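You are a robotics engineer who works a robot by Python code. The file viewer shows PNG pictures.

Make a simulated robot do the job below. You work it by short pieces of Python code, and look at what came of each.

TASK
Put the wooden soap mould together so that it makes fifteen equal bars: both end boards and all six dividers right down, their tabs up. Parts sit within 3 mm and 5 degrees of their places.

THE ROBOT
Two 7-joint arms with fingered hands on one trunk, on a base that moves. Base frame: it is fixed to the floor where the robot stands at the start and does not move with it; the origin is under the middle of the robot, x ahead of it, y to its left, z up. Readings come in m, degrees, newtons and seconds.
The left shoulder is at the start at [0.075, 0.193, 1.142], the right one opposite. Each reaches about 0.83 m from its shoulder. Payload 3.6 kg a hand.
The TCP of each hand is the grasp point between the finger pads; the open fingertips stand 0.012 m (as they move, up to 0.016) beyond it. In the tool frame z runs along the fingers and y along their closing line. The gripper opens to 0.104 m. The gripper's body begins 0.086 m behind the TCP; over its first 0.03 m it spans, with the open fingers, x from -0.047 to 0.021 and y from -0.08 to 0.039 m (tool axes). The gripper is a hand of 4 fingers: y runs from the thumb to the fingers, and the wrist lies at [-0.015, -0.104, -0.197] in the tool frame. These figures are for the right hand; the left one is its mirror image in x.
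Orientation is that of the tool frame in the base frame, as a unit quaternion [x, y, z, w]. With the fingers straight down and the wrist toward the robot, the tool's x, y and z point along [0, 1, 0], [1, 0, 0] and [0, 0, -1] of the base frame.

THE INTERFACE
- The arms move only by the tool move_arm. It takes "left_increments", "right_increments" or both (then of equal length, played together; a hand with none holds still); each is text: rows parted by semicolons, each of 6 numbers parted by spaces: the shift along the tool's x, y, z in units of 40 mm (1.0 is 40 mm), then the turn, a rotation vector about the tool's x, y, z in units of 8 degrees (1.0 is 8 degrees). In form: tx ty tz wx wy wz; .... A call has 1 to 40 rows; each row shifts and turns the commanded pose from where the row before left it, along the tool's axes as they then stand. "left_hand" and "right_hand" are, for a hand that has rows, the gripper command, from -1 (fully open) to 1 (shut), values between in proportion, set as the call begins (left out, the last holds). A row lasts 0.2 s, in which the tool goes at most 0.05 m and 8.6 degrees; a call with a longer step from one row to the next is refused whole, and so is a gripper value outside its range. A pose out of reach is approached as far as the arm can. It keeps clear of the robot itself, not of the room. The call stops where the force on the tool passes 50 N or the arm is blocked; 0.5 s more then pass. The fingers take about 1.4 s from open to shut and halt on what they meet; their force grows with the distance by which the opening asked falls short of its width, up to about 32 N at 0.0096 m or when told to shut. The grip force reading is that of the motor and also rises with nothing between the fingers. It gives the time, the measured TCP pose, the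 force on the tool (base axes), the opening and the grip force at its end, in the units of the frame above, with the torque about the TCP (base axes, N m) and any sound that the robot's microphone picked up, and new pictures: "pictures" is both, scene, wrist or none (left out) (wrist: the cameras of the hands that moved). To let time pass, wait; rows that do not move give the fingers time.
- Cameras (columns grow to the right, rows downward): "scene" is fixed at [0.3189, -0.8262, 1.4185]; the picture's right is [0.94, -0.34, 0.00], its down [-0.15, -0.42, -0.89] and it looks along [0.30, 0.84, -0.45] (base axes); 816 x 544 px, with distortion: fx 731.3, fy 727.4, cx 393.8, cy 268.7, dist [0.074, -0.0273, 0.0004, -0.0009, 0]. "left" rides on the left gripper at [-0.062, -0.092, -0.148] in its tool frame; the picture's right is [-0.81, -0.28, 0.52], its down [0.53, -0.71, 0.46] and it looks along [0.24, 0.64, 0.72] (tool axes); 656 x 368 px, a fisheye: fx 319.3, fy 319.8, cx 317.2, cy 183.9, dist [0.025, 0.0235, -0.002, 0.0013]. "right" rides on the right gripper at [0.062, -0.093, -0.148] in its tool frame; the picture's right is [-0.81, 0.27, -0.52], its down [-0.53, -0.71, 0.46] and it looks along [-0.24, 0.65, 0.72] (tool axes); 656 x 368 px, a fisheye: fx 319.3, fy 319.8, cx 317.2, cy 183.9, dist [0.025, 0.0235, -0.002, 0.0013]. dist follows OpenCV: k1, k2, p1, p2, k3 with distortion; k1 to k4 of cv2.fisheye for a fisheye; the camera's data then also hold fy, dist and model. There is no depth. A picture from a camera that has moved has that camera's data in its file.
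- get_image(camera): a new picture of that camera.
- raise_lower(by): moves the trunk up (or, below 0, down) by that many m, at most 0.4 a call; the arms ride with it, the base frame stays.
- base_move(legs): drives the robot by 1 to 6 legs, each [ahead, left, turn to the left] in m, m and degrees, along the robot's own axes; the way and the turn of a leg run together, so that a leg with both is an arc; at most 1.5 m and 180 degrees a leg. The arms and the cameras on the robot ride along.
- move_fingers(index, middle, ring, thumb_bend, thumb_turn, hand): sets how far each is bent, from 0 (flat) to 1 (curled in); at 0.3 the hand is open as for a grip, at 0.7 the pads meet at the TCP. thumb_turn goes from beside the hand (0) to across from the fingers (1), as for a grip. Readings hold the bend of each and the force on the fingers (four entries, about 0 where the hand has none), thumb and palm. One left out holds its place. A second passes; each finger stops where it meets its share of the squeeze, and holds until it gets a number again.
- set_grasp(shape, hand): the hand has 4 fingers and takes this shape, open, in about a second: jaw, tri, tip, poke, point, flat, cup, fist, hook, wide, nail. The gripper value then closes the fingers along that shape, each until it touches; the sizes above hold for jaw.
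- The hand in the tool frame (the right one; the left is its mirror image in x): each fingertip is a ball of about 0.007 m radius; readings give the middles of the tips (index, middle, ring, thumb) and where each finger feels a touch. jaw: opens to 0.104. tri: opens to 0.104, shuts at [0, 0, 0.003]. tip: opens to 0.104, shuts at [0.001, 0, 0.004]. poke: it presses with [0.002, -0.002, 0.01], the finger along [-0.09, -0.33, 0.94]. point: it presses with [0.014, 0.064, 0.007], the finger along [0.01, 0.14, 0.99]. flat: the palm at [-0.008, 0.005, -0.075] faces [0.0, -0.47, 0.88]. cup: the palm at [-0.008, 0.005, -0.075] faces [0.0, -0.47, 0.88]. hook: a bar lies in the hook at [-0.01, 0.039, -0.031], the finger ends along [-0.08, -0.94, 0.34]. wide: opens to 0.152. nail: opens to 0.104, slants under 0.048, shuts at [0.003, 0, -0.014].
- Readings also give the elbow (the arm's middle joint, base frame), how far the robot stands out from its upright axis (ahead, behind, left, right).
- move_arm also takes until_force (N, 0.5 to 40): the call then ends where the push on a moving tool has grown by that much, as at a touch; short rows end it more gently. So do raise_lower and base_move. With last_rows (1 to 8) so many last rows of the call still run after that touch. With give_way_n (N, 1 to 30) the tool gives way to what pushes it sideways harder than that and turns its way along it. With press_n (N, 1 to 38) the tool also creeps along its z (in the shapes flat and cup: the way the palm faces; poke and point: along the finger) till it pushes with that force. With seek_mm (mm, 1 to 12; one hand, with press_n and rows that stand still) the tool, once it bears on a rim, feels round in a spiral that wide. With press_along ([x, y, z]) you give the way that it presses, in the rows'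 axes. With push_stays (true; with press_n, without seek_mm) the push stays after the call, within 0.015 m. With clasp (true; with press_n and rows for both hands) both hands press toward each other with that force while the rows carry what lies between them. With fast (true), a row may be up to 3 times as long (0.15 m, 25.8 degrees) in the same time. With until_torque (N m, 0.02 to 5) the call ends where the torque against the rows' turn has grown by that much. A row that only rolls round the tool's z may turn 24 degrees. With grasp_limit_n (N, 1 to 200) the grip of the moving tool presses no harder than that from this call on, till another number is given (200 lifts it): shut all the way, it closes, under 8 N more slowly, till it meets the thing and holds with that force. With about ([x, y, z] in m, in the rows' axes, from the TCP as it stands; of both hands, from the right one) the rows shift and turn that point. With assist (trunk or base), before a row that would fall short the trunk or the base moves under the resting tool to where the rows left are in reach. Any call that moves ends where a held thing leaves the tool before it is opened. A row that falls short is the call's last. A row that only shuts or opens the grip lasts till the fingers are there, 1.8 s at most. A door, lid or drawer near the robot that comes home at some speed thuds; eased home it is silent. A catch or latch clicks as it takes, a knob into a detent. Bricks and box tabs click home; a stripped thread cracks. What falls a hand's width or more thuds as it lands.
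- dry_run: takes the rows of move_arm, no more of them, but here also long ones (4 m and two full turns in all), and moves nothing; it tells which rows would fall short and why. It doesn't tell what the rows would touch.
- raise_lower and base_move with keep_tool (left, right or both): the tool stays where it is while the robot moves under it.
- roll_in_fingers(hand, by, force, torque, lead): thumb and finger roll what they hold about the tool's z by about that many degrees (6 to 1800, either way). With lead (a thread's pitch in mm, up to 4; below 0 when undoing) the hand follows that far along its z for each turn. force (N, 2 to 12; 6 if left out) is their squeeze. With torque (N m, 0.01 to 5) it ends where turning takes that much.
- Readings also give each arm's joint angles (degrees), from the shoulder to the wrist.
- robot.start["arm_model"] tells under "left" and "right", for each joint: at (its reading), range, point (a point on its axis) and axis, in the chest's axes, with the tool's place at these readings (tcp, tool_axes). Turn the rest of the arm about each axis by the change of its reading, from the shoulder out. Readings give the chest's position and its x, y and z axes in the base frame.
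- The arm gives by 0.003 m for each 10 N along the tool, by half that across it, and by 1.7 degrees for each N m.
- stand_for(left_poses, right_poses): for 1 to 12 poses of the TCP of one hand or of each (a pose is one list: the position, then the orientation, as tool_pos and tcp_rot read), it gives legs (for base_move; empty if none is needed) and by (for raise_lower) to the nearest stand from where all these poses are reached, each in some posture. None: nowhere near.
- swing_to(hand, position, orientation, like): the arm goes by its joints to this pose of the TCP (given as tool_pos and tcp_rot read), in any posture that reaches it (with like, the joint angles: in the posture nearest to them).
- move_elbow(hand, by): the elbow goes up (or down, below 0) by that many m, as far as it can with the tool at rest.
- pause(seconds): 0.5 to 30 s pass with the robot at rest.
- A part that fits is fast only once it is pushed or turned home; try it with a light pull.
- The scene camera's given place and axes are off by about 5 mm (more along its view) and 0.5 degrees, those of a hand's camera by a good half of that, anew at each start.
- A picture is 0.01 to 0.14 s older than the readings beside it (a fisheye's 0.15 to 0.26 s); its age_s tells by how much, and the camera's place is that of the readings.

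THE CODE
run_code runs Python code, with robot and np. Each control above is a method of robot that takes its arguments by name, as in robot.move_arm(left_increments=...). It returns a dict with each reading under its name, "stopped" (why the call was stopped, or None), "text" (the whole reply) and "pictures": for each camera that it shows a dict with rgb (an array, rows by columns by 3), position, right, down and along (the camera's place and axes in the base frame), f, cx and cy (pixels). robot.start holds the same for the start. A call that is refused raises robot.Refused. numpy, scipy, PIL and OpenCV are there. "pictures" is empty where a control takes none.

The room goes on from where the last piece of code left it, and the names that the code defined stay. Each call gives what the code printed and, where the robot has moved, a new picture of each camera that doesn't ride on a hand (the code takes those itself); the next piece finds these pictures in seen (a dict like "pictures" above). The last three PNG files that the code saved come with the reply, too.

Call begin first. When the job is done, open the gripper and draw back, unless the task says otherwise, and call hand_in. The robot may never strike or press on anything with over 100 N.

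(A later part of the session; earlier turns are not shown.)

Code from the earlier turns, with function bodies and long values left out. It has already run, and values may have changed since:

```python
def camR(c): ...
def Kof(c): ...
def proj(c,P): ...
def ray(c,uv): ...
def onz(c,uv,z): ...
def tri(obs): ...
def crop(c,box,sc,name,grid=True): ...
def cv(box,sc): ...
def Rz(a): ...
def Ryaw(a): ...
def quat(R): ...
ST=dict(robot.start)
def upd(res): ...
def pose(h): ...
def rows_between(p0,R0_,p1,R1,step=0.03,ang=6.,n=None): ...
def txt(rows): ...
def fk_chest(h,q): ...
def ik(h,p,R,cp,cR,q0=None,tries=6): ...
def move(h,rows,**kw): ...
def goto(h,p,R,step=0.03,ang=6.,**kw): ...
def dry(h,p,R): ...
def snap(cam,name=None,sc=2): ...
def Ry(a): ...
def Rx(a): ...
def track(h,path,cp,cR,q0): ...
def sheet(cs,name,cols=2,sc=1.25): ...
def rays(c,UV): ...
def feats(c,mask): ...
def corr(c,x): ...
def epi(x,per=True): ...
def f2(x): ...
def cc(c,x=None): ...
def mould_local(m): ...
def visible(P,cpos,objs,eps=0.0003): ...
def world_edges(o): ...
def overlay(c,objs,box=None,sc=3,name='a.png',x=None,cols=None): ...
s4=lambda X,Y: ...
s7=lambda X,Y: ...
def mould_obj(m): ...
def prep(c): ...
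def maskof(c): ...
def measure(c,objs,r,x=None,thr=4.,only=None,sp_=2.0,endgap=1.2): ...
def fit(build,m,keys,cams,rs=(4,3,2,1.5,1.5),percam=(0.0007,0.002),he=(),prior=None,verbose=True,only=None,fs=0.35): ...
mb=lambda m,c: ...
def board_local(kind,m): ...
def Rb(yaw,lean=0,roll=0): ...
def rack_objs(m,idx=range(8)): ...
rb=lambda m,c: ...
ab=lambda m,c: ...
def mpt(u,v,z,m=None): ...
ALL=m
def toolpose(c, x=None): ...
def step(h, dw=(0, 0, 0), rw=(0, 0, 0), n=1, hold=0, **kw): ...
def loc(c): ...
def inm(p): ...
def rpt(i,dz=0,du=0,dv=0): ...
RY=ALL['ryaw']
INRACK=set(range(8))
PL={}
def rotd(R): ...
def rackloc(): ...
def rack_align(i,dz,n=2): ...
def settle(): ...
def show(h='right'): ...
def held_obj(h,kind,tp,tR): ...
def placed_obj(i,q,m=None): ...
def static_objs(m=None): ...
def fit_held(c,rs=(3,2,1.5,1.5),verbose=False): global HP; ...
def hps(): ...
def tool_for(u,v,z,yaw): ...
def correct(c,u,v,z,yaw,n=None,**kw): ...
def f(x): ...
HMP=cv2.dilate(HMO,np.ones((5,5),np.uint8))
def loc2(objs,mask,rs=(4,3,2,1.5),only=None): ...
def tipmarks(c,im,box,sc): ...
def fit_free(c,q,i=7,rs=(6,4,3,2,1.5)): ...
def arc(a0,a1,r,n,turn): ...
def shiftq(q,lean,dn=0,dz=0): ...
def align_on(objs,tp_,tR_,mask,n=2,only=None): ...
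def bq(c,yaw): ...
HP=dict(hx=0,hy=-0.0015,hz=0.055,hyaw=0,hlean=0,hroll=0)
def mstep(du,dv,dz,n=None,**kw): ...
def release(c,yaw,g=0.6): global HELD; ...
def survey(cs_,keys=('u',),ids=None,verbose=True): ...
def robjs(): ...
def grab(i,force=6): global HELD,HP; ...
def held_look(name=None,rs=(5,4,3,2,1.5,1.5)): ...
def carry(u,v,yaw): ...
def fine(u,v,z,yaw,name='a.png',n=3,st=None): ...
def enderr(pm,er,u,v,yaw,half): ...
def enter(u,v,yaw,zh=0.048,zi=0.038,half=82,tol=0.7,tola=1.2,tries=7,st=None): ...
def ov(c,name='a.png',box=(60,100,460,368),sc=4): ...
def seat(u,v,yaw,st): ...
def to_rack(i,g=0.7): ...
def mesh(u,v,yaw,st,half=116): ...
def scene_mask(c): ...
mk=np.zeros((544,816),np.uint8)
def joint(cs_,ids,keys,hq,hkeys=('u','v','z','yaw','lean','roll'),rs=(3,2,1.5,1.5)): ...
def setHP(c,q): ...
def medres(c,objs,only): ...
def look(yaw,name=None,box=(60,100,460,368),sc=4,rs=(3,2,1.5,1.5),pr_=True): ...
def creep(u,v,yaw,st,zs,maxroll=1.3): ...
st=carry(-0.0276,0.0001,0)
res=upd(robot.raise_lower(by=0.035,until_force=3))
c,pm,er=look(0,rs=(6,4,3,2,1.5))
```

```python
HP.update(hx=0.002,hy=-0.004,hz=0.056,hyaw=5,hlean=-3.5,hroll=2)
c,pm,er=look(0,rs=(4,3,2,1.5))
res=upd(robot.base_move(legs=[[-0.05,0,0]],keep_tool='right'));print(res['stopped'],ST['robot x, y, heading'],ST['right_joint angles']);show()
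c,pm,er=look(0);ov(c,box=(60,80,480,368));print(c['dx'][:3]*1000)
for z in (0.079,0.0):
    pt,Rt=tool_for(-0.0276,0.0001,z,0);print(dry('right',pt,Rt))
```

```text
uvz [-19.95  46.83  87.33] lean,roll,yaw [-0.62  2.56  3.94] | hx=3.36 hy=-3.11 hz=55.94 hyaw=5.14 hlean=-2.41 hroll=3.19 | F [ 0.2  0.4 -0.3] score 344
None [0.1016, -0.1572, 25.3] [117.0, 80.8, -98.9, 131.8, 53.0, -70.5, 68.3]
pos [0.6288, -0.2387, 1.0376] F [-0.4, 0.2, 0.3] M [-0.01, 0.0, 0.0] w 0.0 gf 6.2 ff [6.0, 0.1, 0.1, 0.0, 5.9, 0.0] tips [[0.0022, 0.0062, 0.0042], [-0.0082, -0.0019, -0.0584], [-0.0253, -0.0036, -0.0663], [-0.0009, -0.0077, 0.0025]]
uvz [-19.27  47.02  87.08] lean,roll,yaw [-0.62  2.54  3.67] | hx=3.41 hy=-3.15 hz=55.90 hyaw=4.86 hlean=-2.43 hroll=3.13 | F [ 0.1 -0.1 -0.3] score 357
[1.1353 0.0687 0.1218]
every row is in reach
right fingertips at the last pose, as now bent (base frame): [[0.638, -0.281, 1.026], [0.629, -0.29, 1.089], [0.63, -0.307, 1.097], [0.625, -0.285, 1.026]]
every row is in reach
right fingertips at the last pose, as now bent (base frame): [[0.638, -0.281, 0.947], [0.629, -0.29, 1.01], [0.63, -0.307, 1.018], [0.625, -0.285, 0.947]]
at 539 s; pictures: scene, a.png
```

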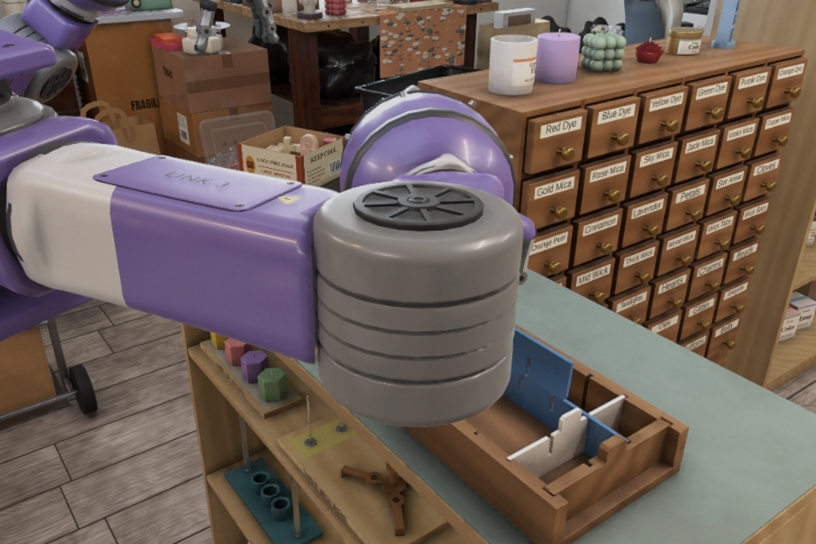

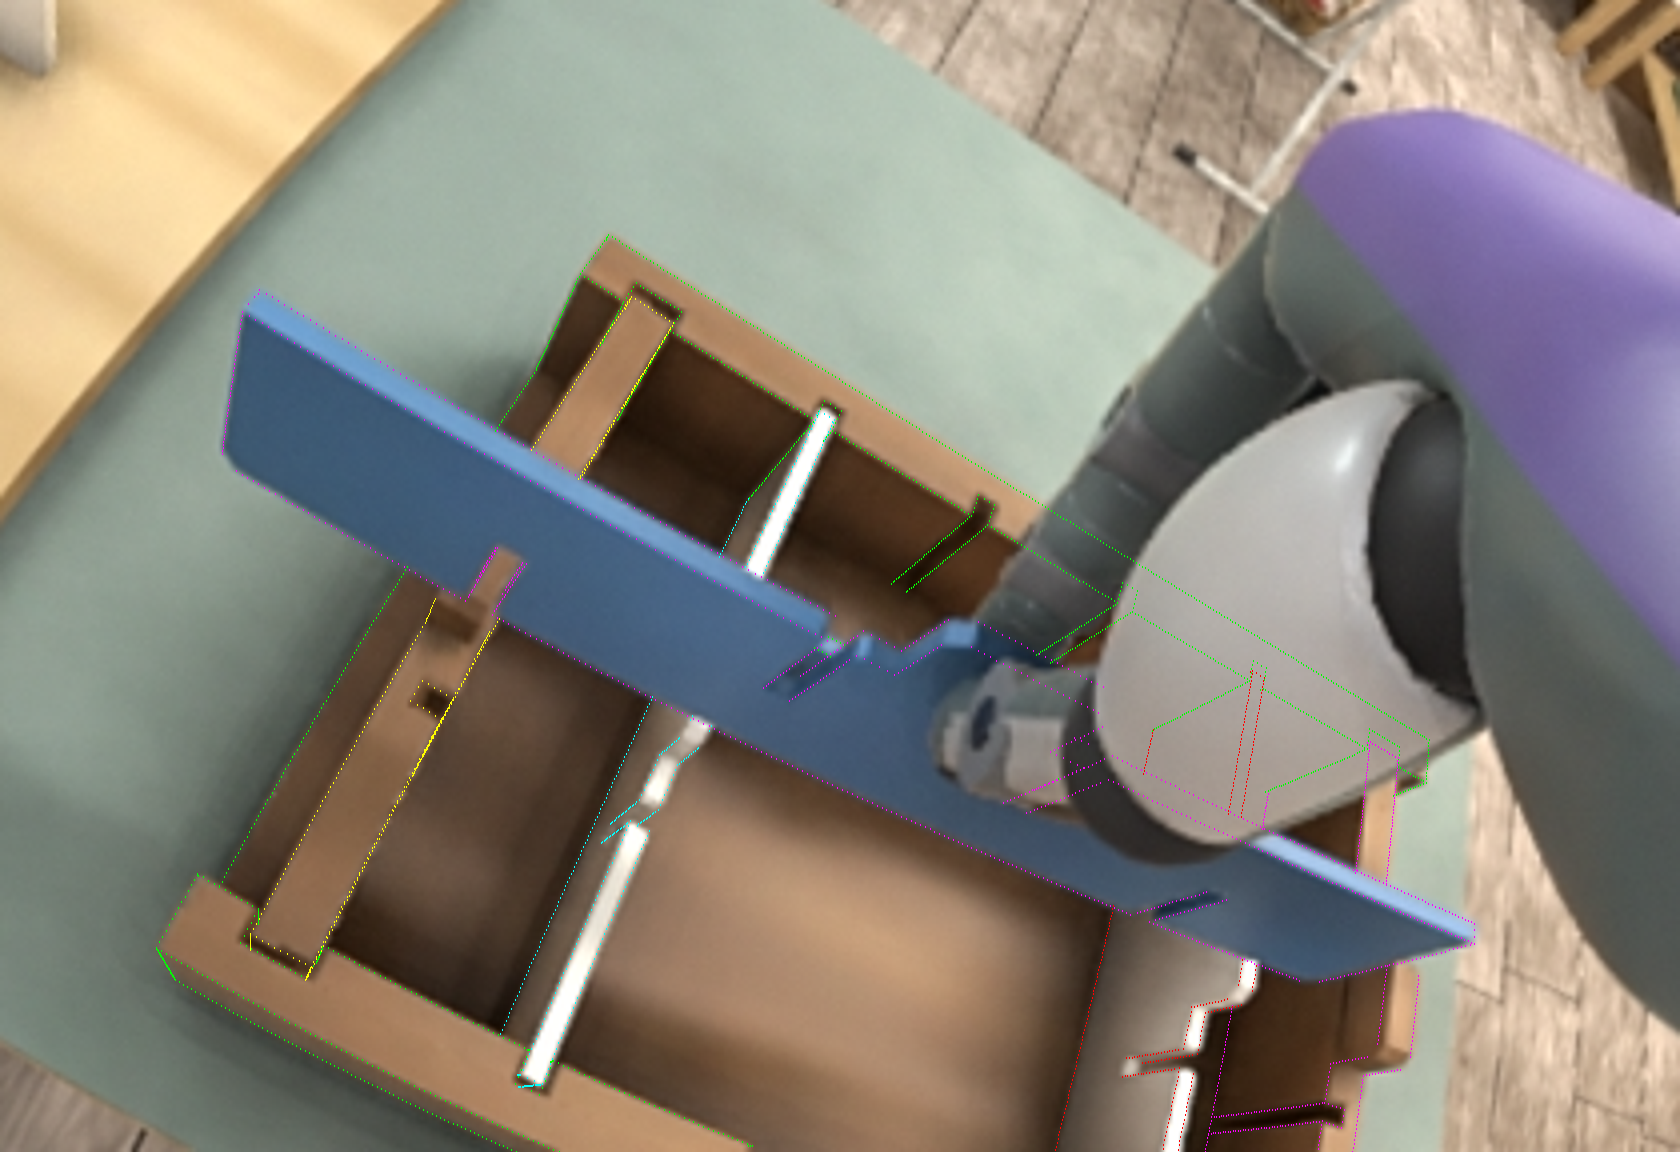

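```python
_enter=enter
def enter(u,v,yaw,st,**kw):
    assert st is not None and np.linalg.norm(st[1][:2]-np.array([u,v])*1000)<5 and st[1][2]<60,'not over the place'
    return _enter(u,v,yaw,st=st,**kw)
correct(c,-0.0276,0.0001,0.079,0,n=8);c,pm,er=look(0);print(ST['right_joint angles'])
sc_=snap('scene');sc_['mask']=mk
Q,objs=joint([c],list(PL),('u',),bq(c,0))
for i in PL: PL[i]['u']=0.5*(PL[i]['u']+Q[i]['u'])
ut=np.mean([PL[i]['u'] for i in (2,3,6,7)])-0.027+0.0001;print(ut)
correct(c,ut,0.0001,0.055,0,until_force=2);st=look(0)
c,pm,er=enter(ut,0.0001,0,st,zi=0.039,half=116,tol=0.8,tola=0.6,tries=9);ov(c,box=(60,80,480,368))
```

```text
uvz [-27.82   1.17  78.46] lean,roll,yaw [ 0.3   0.56 -0.23] | hx=3.77 hy=-2.98 hz=56.08 hyaw=4.54 hlean=-2.33 hroll=3.44 | F [ 0.  -0.1 -0.5] score 329
[115.2, 87.3, -98.9, 133.0, 49.8, -70.3, 66.4]
u_7=-0.52(0.20), u_3=-1.36(0.14), u_6=-1.02(0.33), u_2=-0.43(0.22), u_5=26.98(0.08), u_1=-27.78(0.12), v_1=1.07(0.09), z_1=78.25(0.24), yaw_1=-0.21(0.07), lean_1=0.34(0.11), roll_1=0.60(0.14)
n [1952] med [0.14]
-0.02773434425976207
uvz [-27.36  -0.62  55.73] lean,roll,yaw [-0.38 -0.19 -0.17] | hx=3.87 hy=-3.14 hz=55.89 hyaw=4.62 hlean=-2.37 hroll=3.60 | F [ 0.1 -0.  -0.7] score 348
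uvz [-28.63   0.52  47.53] lean,roll,yaw [-0.17  0.17 -0.16] | hx=3.77 hy=-3.20 hz=55.92 hyaw=4.64 hlean=-2.47 hroll=3.55 | F [ 0.1  0.3 -0.4] score 352
uvz [-27.13  -0.3   48.45] lean,roll,yaw [ 0.25 -0.03  0.32] | hx=3.85 hy=-3.20 hz=55.93 hyaw=4.60 hlean=-2.48 hroll=3.62 | F [ 0.4  0.  -0.2] score 352
uvz [-27.74  -0.11  48.2 ] lean,roll,yaw [-0.16  0.16 -0.19] | hx=3.76 hy=-3.18 hz=56.00 hyaw=4.64 hlean=-2.49 hroll=3.52 | F [ 0.1  0.  -0. ] score 348
uvz [-27.65   0.07  38.69] lean,roll,yaw [ 0.18 -0.14  0.31] | hx=3.77 hy=-3.26 hz=55.93 hyaw=4.61 hlean=-2.56 hroll=3.52 | F [-0.2 -0.  -0.4] score 353
at 549 s; pictures: scene, a.png
```

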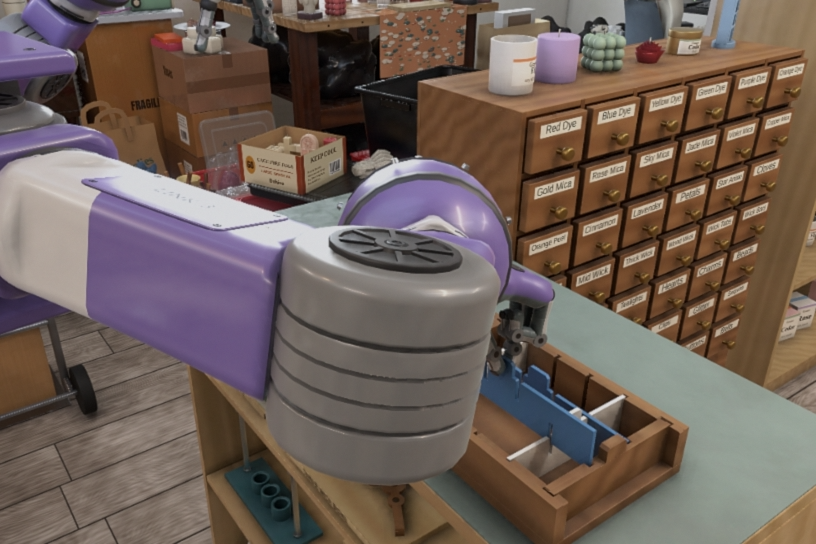

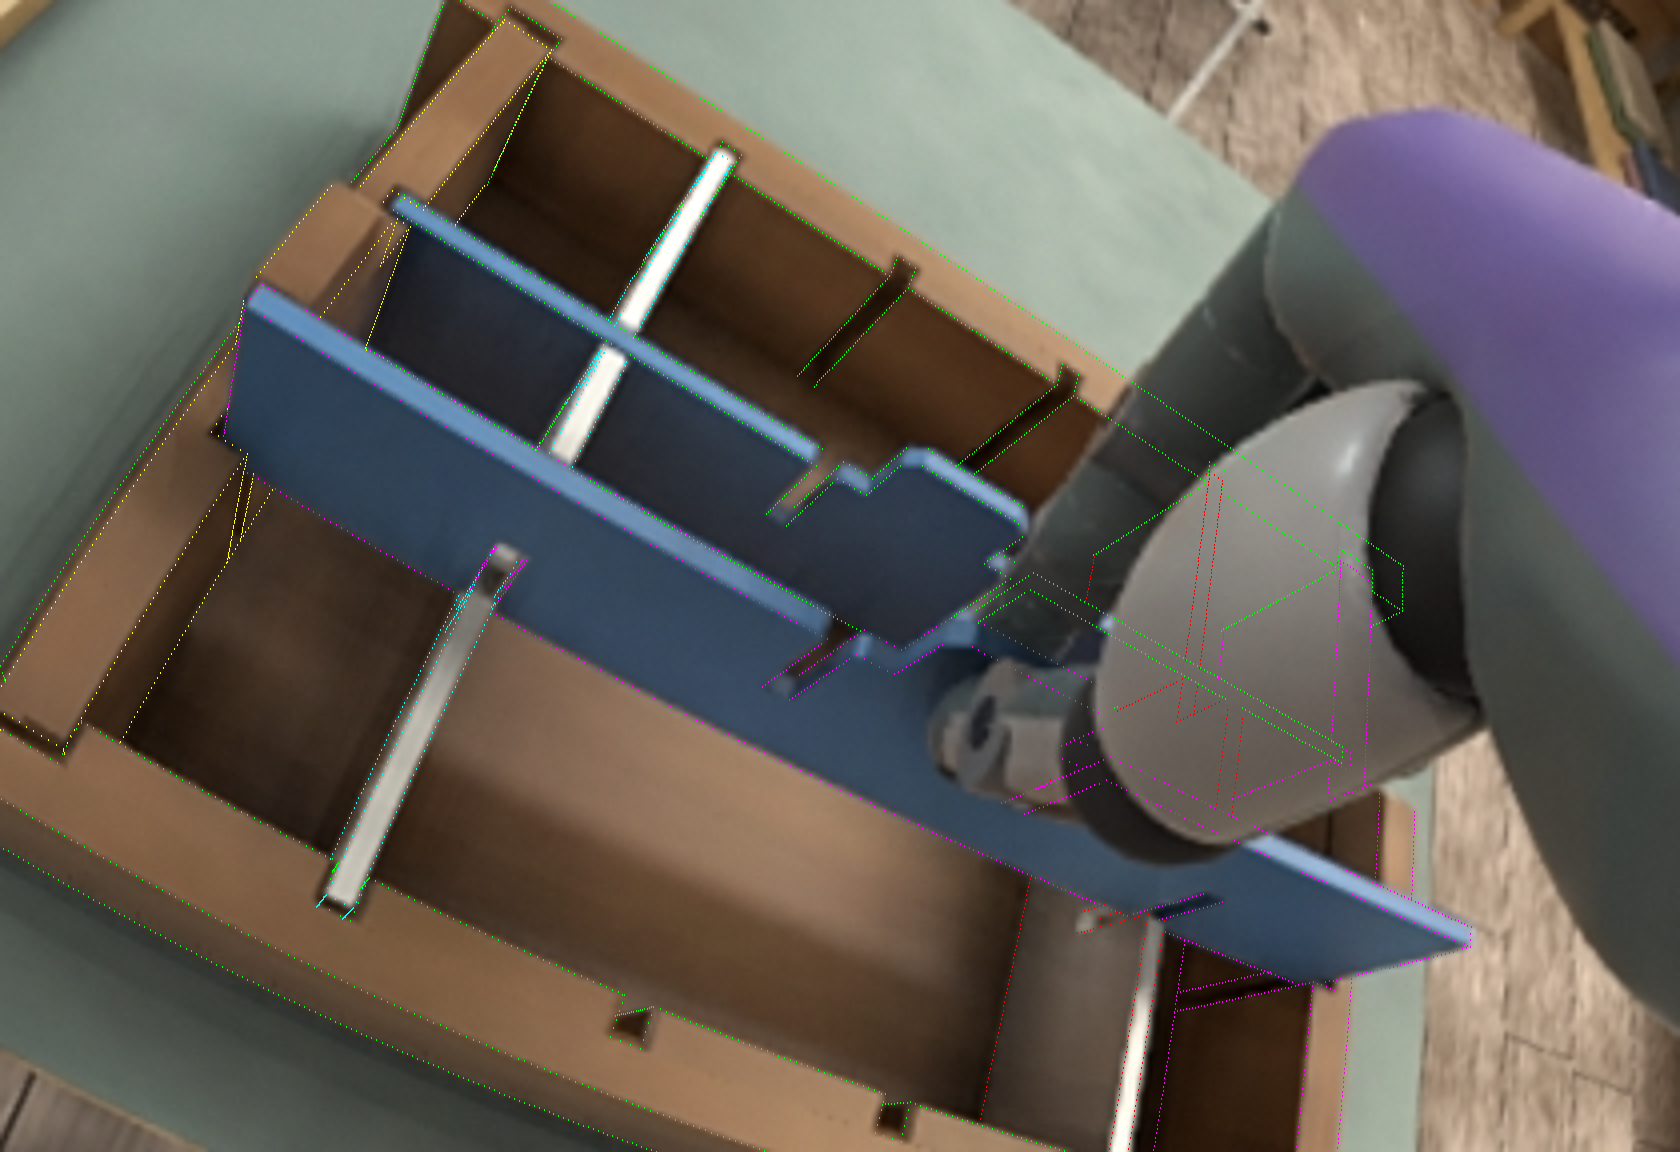

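```python
c,pm,er=creep(ut,0.0002,0,(c,pm,er),(34,29,24.5,20,15,9,3));ov(c,box=(60,80,480,368))
```

```text
uvz [-27.69   0.08  34.09] lean,roll,yaw [ 0.15 -0.12  0.32] | hx=3.82 hy=-3.30 hz=55.80 hyaw=4.61 hlean=-2.55 hroll=3.55 | F [ 0.2  0.1 -0.5] score 354
uvz [-27.55  -0.16  29.08] lean,roll,yaw [ 0.16 -0.2   0.28] | hx=3.74 hy=-3.29 hz=55.86 hyaw=4.57 hlean=-2.57 hroll=3.51 | F [ 0.3  0.  -0.1] score 348
uvz [-27.95   0.34  24.24] lean,roll,yaw [ 0.56 -0.27  0.15] | hx=3.66 hy=-2.83 hz=55.98 hyaw=4.43 hlean=-2.14 hroll=3.43 | F [ 0.3 -0.1 -0.2] score 330
uvz [-27.8    0.35  20.34] lean,roll,yaw [ 0.15 -0.17  0.29] | hx=3.77 hy=-3.25 hz=55.91 hyaw=4.58 hlean=-2.55 hroll=3.49 | F [-0.2 -0.  -0.2] score 325
uvz [-27.84   0.1   14.08] lean,roll,yaw [ 0.14 -0.2   0.26] | hx=3.73 hy=-3.28 hz=55.86 hyaw=4.58 hlean=-2.55 hroll=3.46 | F [-0.1  0.  -0.3] score 317
uvz [-27.65  -0.23   9.9 ] lean,roll,yaw [ 0.23 -0.19  0.3 ] | hx=3.82 hy=-3.30 hz=55.78 hyaw=4.60 hlean=-2.48 hroll=3.57 | F [-0.1  0.2 -0.2] score 307
uvz [-27.89  -0.08   2.55] lean,roll,yaw [-0.22 -0.78  0.23] | hx=3.16 hy=-3.34 hz=55.92 hyaw=4.53 hlean=-2.95 hroll=2.98 | F [ 0.1 -0.1 -0.8] score 305
at 560 s; pictures: scene, a.png
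```

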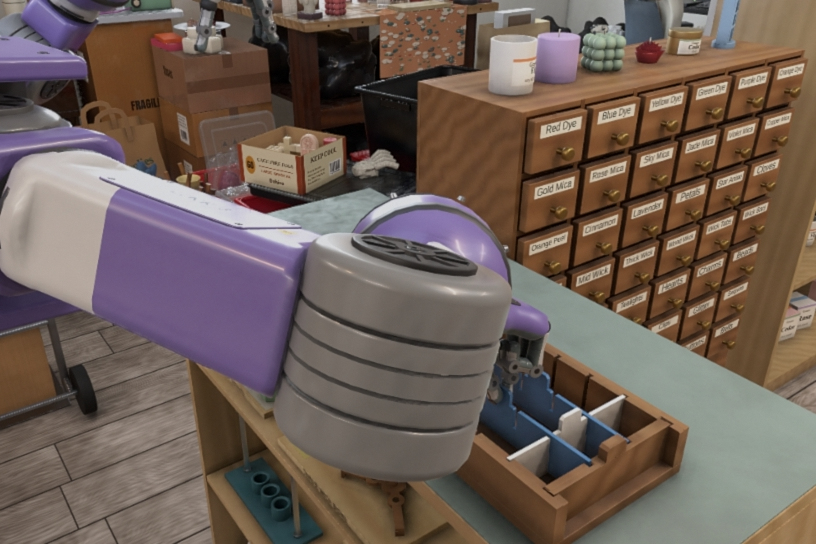

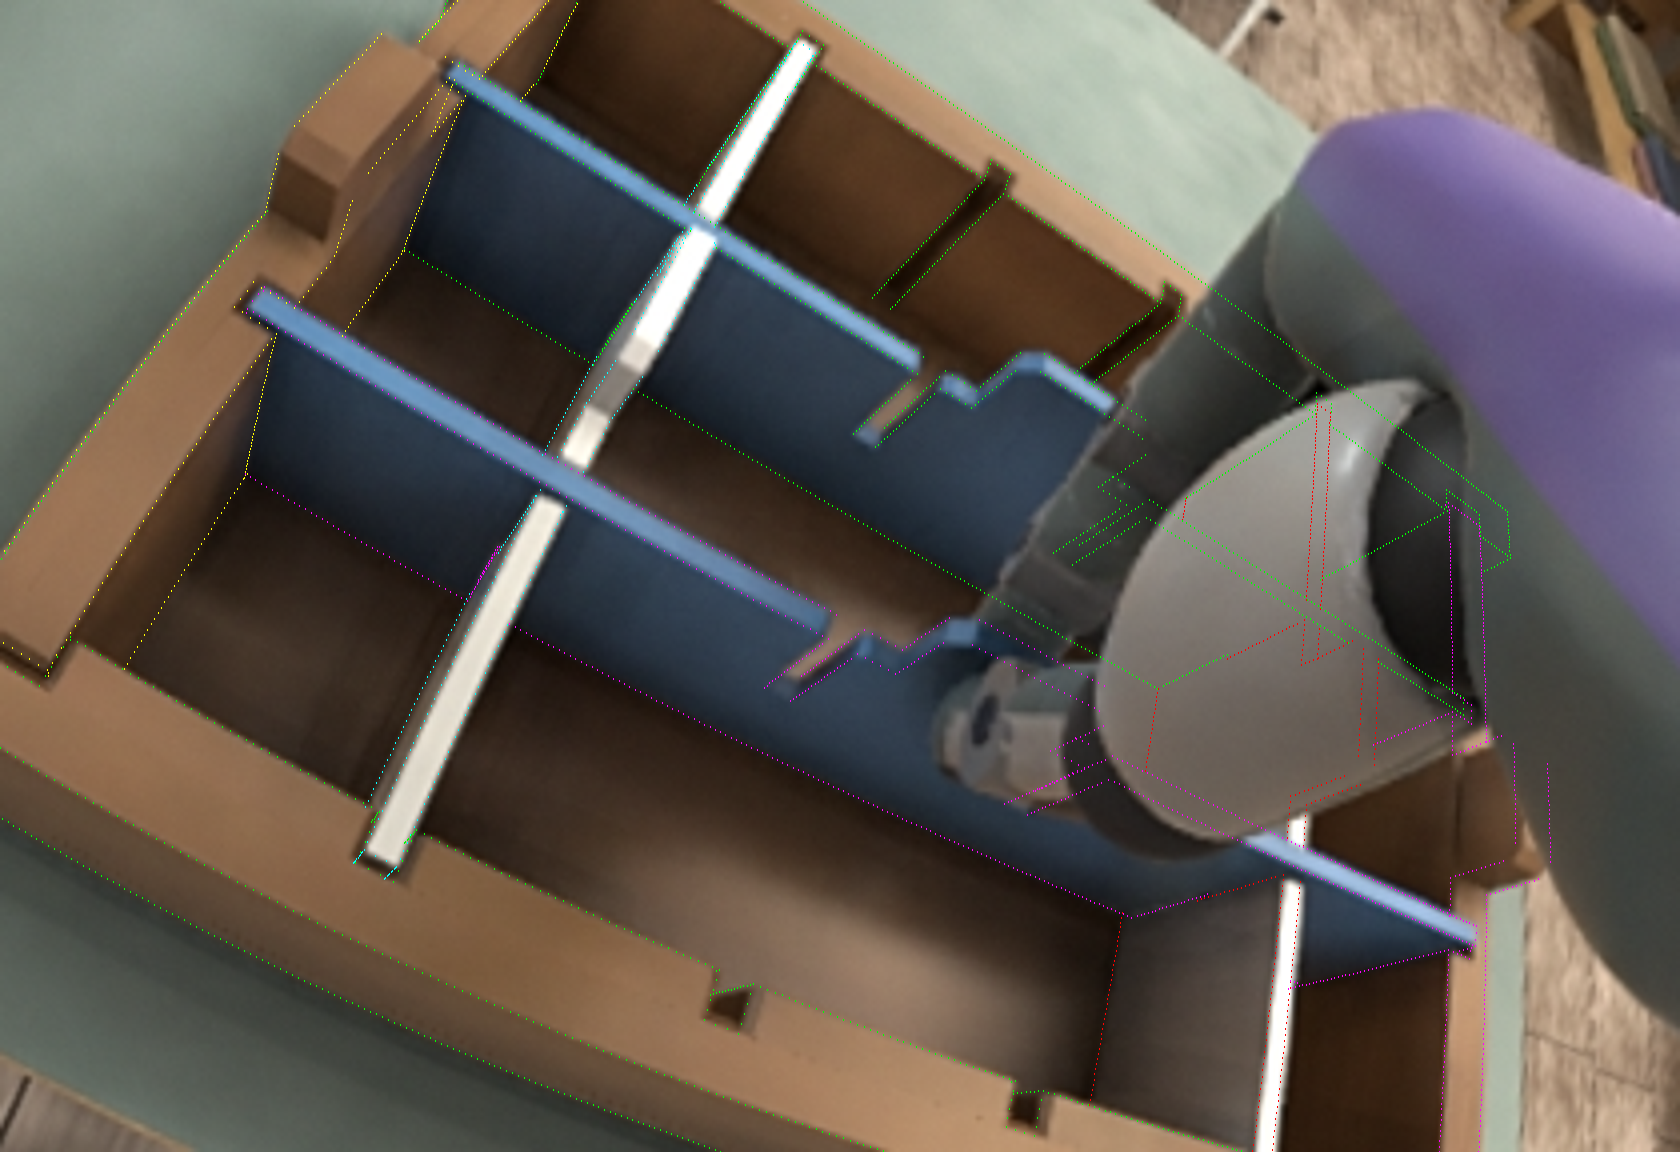

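```python
import inspect
res=mstep(0,0,-pm[2]-1.5,n=8,until_force=2.2)
print(res['stopped'] if isinstance(res,dict) else res)
c,pm,er=look(0)
print(pm,er)
```

```text
STOPPED: stopped in row 8 (right hand): the force on the tool changed by as much as was asked; the commanded pose now lies on the row's line, as far along as the tool got
stopped in row 8 (right hand): the force on the tool changed by as much as was asked; the commanded pose now lies on the row's line, as far along as the tool got
uvz [-27.74   0.14   0.71] lean,roll,yaw [-0.12 -0.28  0.09] | hx=3.45 hy=-3.23 hz=55.80 hyaw=4.41 hlean=-2.86 hroll=3.46 | F [ 0.1 -0.2  0.6] score 275
[-27.7436   0.1411   0.7059] [-0.1244 -0.2838  0.0943]
at 563 s; pictures: scene
```

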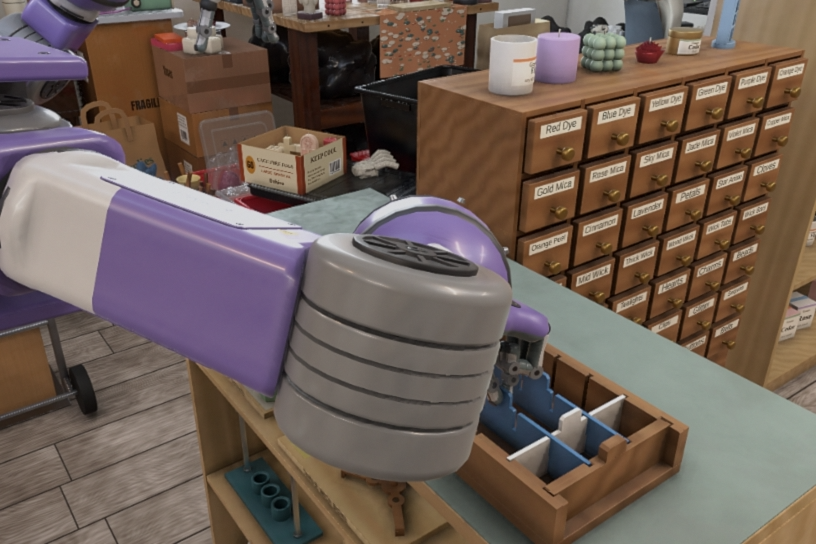

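```python
release(c,0,0.7)
cs=[]
for pt,yw in ((mpt(0,-0.11,0.11),45),(mpt(0.02,-0.11,0.11),10),(mpt(0.02,0,0.11),20)):
    d=dry('right',pt,Ryaw(yw))
    if 'every row' not in d: print(d);continue
    goto('right',pt,Ryaw(yw));c,_=loc2(static_objs(),HMP,only=[0]);cs.append(c)
r=survey(cs,('u','v','z','yaw','lean'),list(PL));print(r)
from PIL import Image
for k,c in enumerate(cs): Image.fromarray(c['rgb']).resize((1312,736),Image.LANCZOS).save(f's{k}.png')
for i in (4,0):
    print(i,dry('right',rpt(i,0.056),Ryaw(RY))[:200])
for v in (0.023,-0.023):
    print(v,dry('right',mpt(0,v,0.056),Ryaw(ALL['yaw']))[:300])
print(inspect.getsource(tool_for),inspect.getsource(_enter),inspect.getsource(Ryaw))
```

```text
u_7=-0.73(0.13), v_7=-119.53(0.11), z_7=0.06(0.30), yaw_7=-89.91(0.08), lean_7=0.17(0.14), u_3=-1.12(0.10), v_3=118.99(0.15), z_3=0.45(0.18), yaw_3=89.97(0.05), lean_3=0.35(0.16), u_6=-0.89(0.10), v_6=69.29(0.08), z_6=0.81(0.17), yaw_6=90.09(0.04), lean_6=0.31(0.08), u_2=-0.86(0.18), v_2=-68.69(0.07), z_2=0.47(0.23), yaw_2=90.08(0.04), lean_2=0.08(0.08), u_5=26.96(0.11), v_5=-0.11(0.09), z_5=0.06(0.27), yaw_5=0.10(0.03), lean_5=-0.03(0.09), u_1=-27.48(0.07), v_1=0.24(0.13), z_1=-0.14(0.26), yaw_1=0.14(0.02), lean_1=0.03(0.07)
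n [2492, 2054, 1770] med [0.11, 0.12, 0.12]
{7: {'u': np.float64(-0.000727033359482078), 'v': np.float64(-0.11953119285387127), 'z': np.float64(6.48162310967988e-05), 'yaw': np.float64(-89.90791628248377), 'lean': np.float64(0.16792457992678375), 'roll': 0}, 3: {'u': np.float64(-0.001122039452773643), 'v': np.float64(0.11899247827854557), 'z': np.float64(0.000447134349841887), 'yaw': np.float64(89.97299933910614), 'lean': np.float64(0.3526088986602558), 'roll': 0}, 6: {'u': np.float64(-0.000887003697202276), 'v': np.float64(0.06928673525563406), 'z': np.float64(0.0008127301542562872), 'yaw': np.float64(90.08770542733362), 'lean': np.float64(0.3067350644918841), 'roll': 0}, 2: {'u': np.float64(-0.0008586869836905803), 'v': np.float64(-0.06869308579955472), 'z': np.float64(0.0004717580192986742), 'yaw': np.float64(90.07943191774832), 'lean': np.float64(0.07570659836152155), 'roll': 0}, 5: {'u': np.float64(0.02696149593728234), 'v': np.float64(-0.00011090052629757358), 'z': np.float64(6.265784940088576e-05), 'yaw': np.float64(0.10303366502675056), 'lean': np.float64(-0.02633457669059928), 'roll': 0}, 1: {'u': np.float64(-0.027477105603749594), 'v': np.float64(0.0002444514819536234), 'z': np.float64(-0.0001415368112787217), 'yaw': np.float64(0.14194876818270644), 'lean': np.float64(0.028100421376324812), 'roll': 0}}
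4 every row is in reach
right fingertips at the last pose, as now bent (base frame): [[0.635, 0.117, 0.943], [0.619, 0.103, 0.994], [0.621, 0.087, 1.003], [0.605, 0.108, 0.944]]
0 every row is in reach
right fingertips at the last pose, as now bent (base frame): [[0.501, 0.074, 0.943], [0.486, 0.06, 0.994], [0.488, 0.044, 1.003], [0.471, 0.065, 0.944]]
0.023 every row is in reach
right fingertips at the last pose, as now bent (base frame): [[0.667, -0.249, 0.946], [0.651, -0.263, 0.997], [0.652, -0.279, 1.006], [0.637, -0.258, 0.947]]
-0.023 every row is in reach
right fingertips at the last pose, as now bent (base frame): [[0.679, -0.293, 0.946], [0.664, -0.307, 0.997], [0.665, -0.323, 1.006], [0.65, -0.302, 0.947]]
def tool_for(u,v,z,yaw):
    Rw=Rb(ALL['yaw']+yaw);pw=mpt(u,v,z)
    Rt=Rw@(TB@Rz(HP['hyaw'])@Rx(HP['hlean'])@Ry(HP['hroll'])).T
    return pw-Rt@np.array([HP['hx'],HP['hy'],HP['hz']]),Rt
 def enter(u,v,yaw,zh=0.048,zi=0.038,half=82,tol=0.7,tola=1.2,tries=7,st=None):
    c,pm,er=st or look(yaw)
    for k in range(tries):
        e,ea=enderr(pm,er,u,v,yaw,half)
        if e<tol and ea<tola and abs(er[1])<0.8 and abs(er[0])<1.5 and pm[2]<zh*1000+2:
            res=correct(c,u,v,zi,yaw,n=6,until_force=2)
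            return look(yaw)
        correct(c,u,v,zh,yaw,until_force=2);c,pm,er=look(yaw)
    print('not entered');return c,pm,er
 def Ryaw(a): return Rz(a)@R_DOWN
at 573 s; pictures: scene, s0.png, s1.png, s2.png
```

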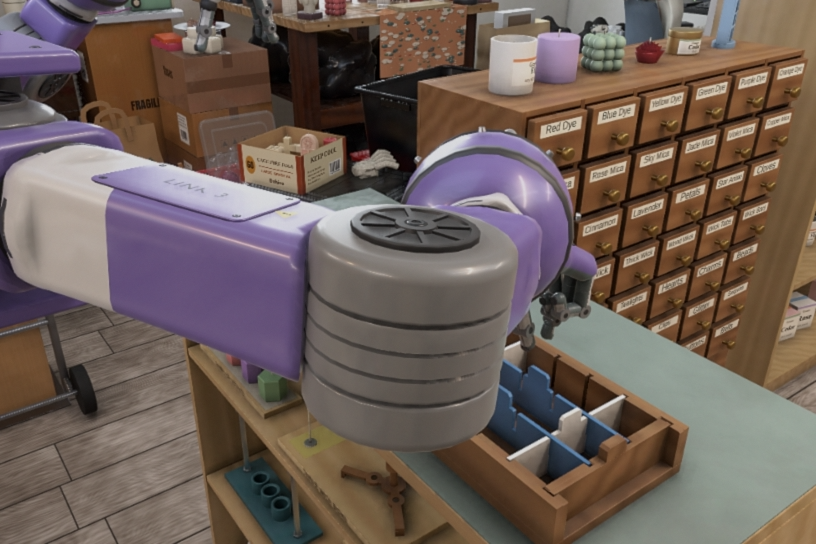

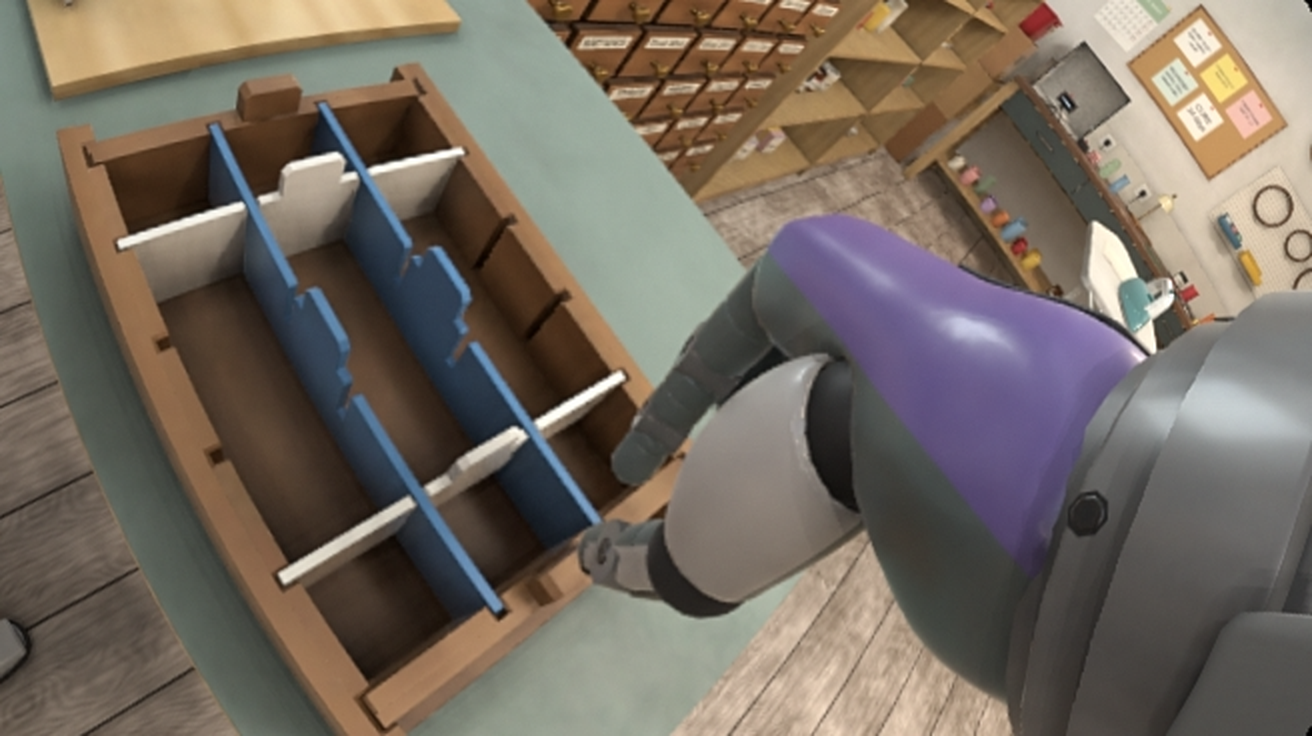

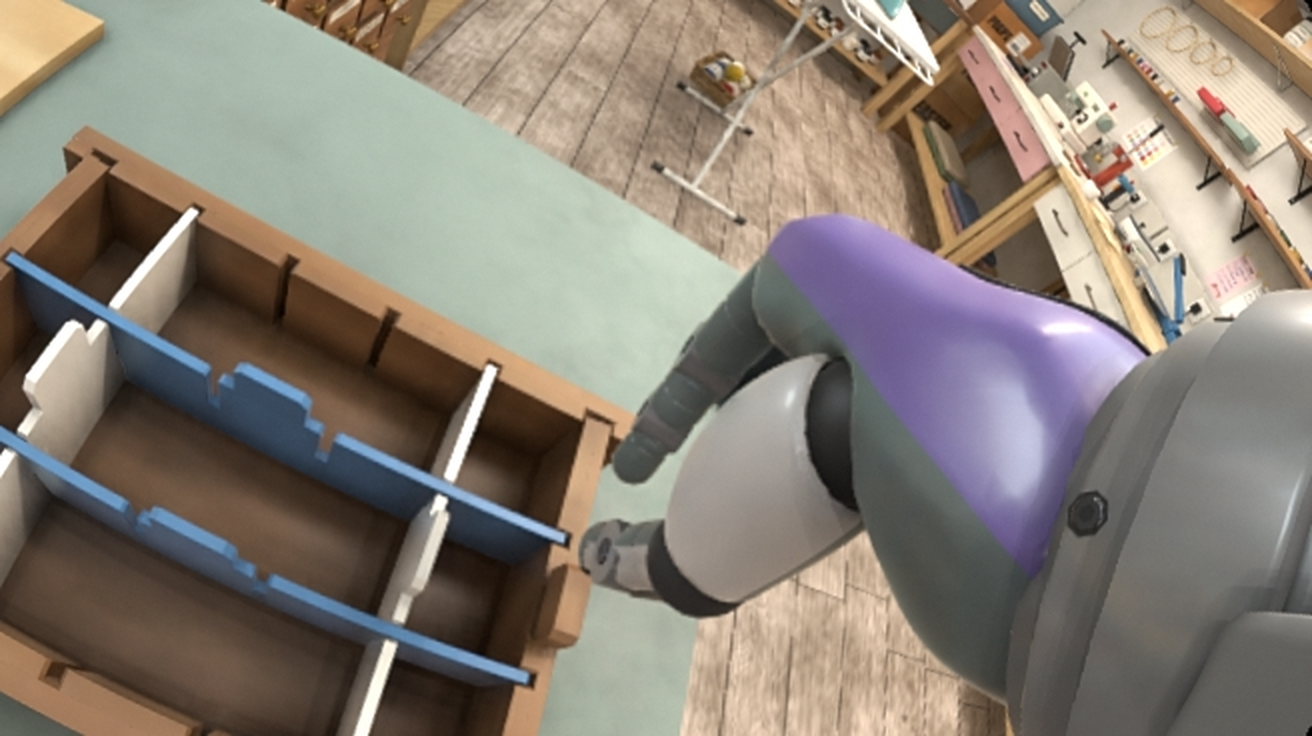

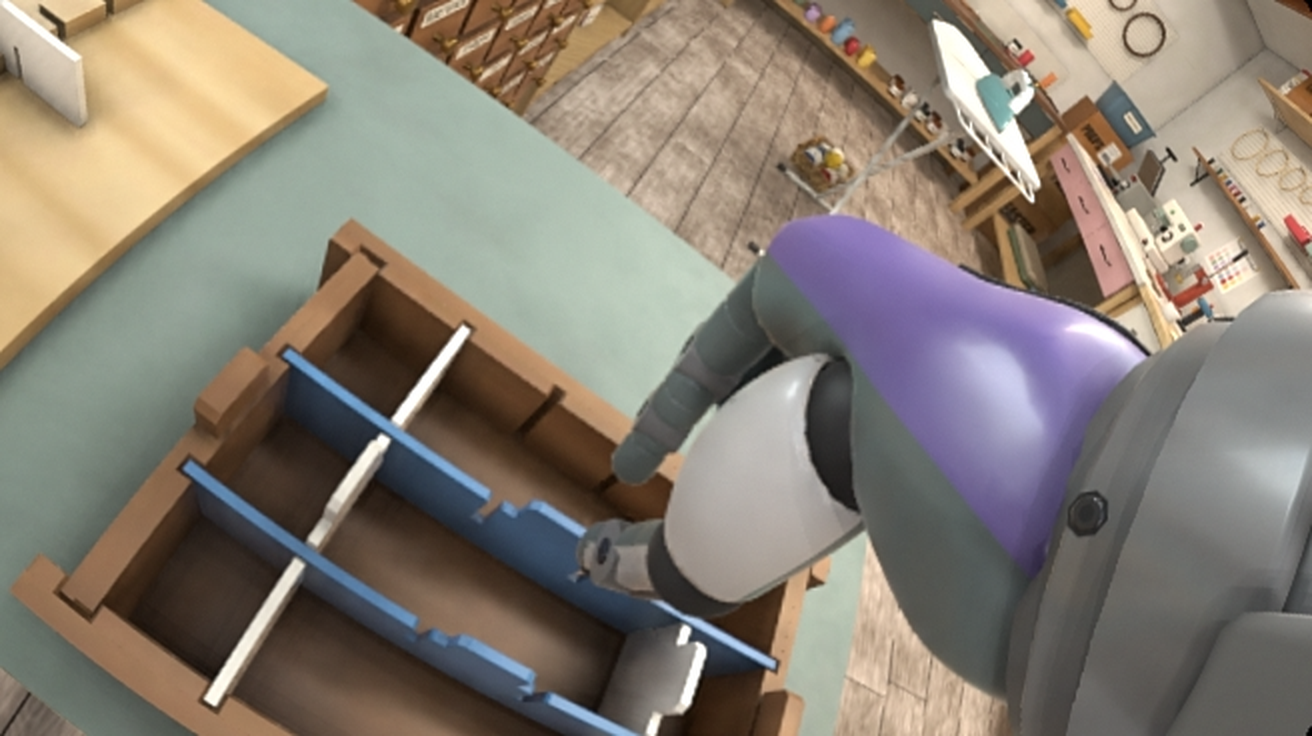

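```python
PL.update(r)
for i in PL: PL[i].update(z=0,roll=0)
for v in (0.023,-0.023):
  for z in (0.135,0.056):
    print(v,z,dry('right',mpt(0,v,z),Ryaw(ALL['yaw']+90))[:300])
print(INRACK)
c=to_rack(4)
ov(c,'a.png',(0,0,656,368)) if False else Image.fromarray(c['rgb']).resize((1312,736),Image.LANCZOS).save('a.png')
print(ST['right_joint angles'])
```

```text
0.023 0.135 every row is in reach
right fingertips at the last pose, as now bent (base frame): [[0.648, -0.239, 1.025], [0.662, -0.255, 1.076], [0.678, -0.253, 1.085], [0.657, -0.269, 1.026]]
0.023 0.056 every row is in reach
right fingertips at the last pose, as now bent (base frame): [[0.648, -0.239, 0.945], [0.662, -0.255, 0.996], [0.678, -0.253, 1.005], [0.657, -0.269, 0.946]]
-0.023 0.135 every row is in reach
right fingertips at the last pose, as now bent (base frame): [[0.661, -0.283, 1.025], [0.675, -0.299, 1.076], [0.691, -0.297, 1.085], [0.67, -0.313, 1.026]]
-0.023 0.056 every row is in reach
right fingertips at the last pose, as now bent (base frame): [[0.661, -0.283, 0.945], [0.675, -0.299, 0.996], [0.691, -0.297, 1.005], [0.669, -0.313, 0.946]]
{0, 4}
err [-1.  -0.1 -3.4] [0.12 0.07 0.12]
err [-0.9  1.   0.1] [ 0.06 -0.03 -0.35]
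err [ 1.   0.2 -0.1] [-0.41  0.18  0.09]
[104.8, 13.4, -95.5, 83.3, 47.6, -77.0, 85.1]
at 580 s; pictures: scene, a.png
```

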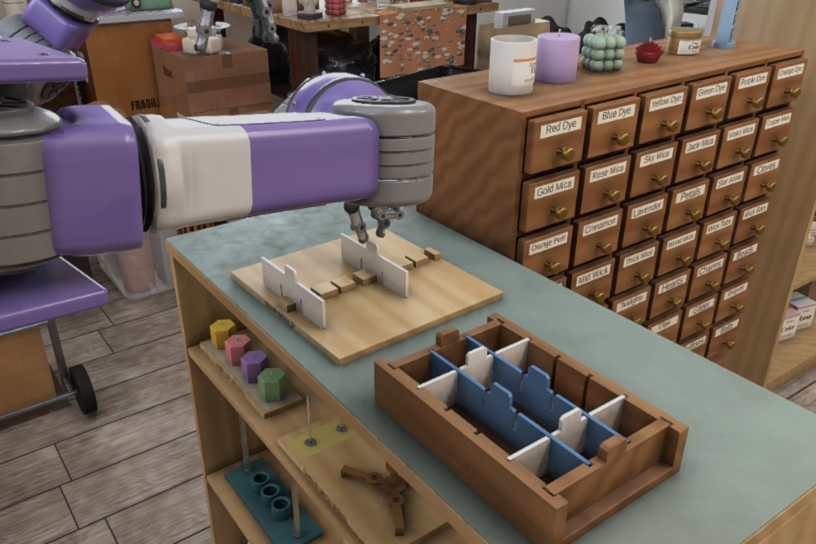

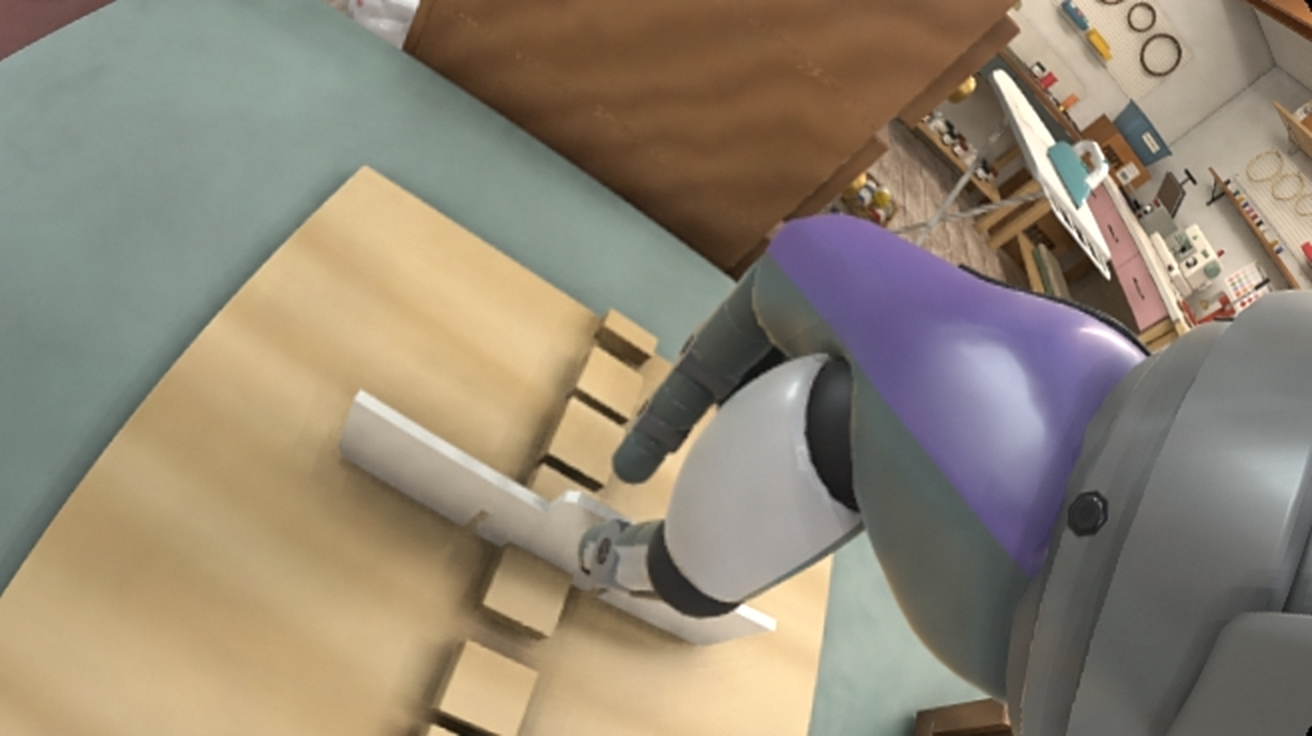

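```python
ok=grab(4);print(ok)
if ok:
    step('right',(0,0,0.006),n=3,until_force=3); held_look(); settle(); settle(); held_look('b.png')
```

```text
tcp rel [ 0.8  0.5 56.1]
pos [0.6208, 0.1113, 0.947] F [0.3, -0.1, 0.3] M [0.01, -0.03, 0.0] w 0.0134 gf 0.1 ff [0.0, 0.1, 0.0, 0.0, 0.0, 0.0] tips [[-0.0003, 0.015, 0.0039], [-0.0089, -0.0036, -0.0466], [-0.0247, -0.0074, -0.0559], [-0.0004, -0.0167, 0.0032]]
[[0.0027, 0.0004, 0.0049], None, None, [0.0003, -0.0033, 0.003]]
pos [0.6209, 0.1112, 0.9473] F [0.2, 0.1, 0.3] M [0.02, -0.01, -0.02] w 0.0 gf 6.0 ff [6.8, 0.0, 0.1, 0.0, 6.7, 0.0] tips [[0.0023, 0.0058, 0.0047], [-0.009, -0.0039, -0.0567], [-0.0242, -0.006, -0.064], [0.0001, -0.0084, 0.0039]]
True
586.4 hx=-0.48 hy=-1.04 hz=56.55 hyaw=2.20 hlean=0.06 hroll=-0.00 [6.7, 0.1, 0.0, 0.1, 6.5, 0.0] [[0.0024, 0.0008, 0.0051], None, None, [-0.0005, -0.0027, 0.0042]]
588.2 hx=-0.57 hy=-1.13 hz=56.10 hyaw=2.19 hlean=-0.05 hroll=-0.28 [7.1, 0.0, 0.1, 0.1, 6.9, 0.0] [[0.0017, 0.0012, 0.0048], None, None, [0.0013, -0.0035, 0.0029]]
at 588 s; pictures: scene, b.png
```

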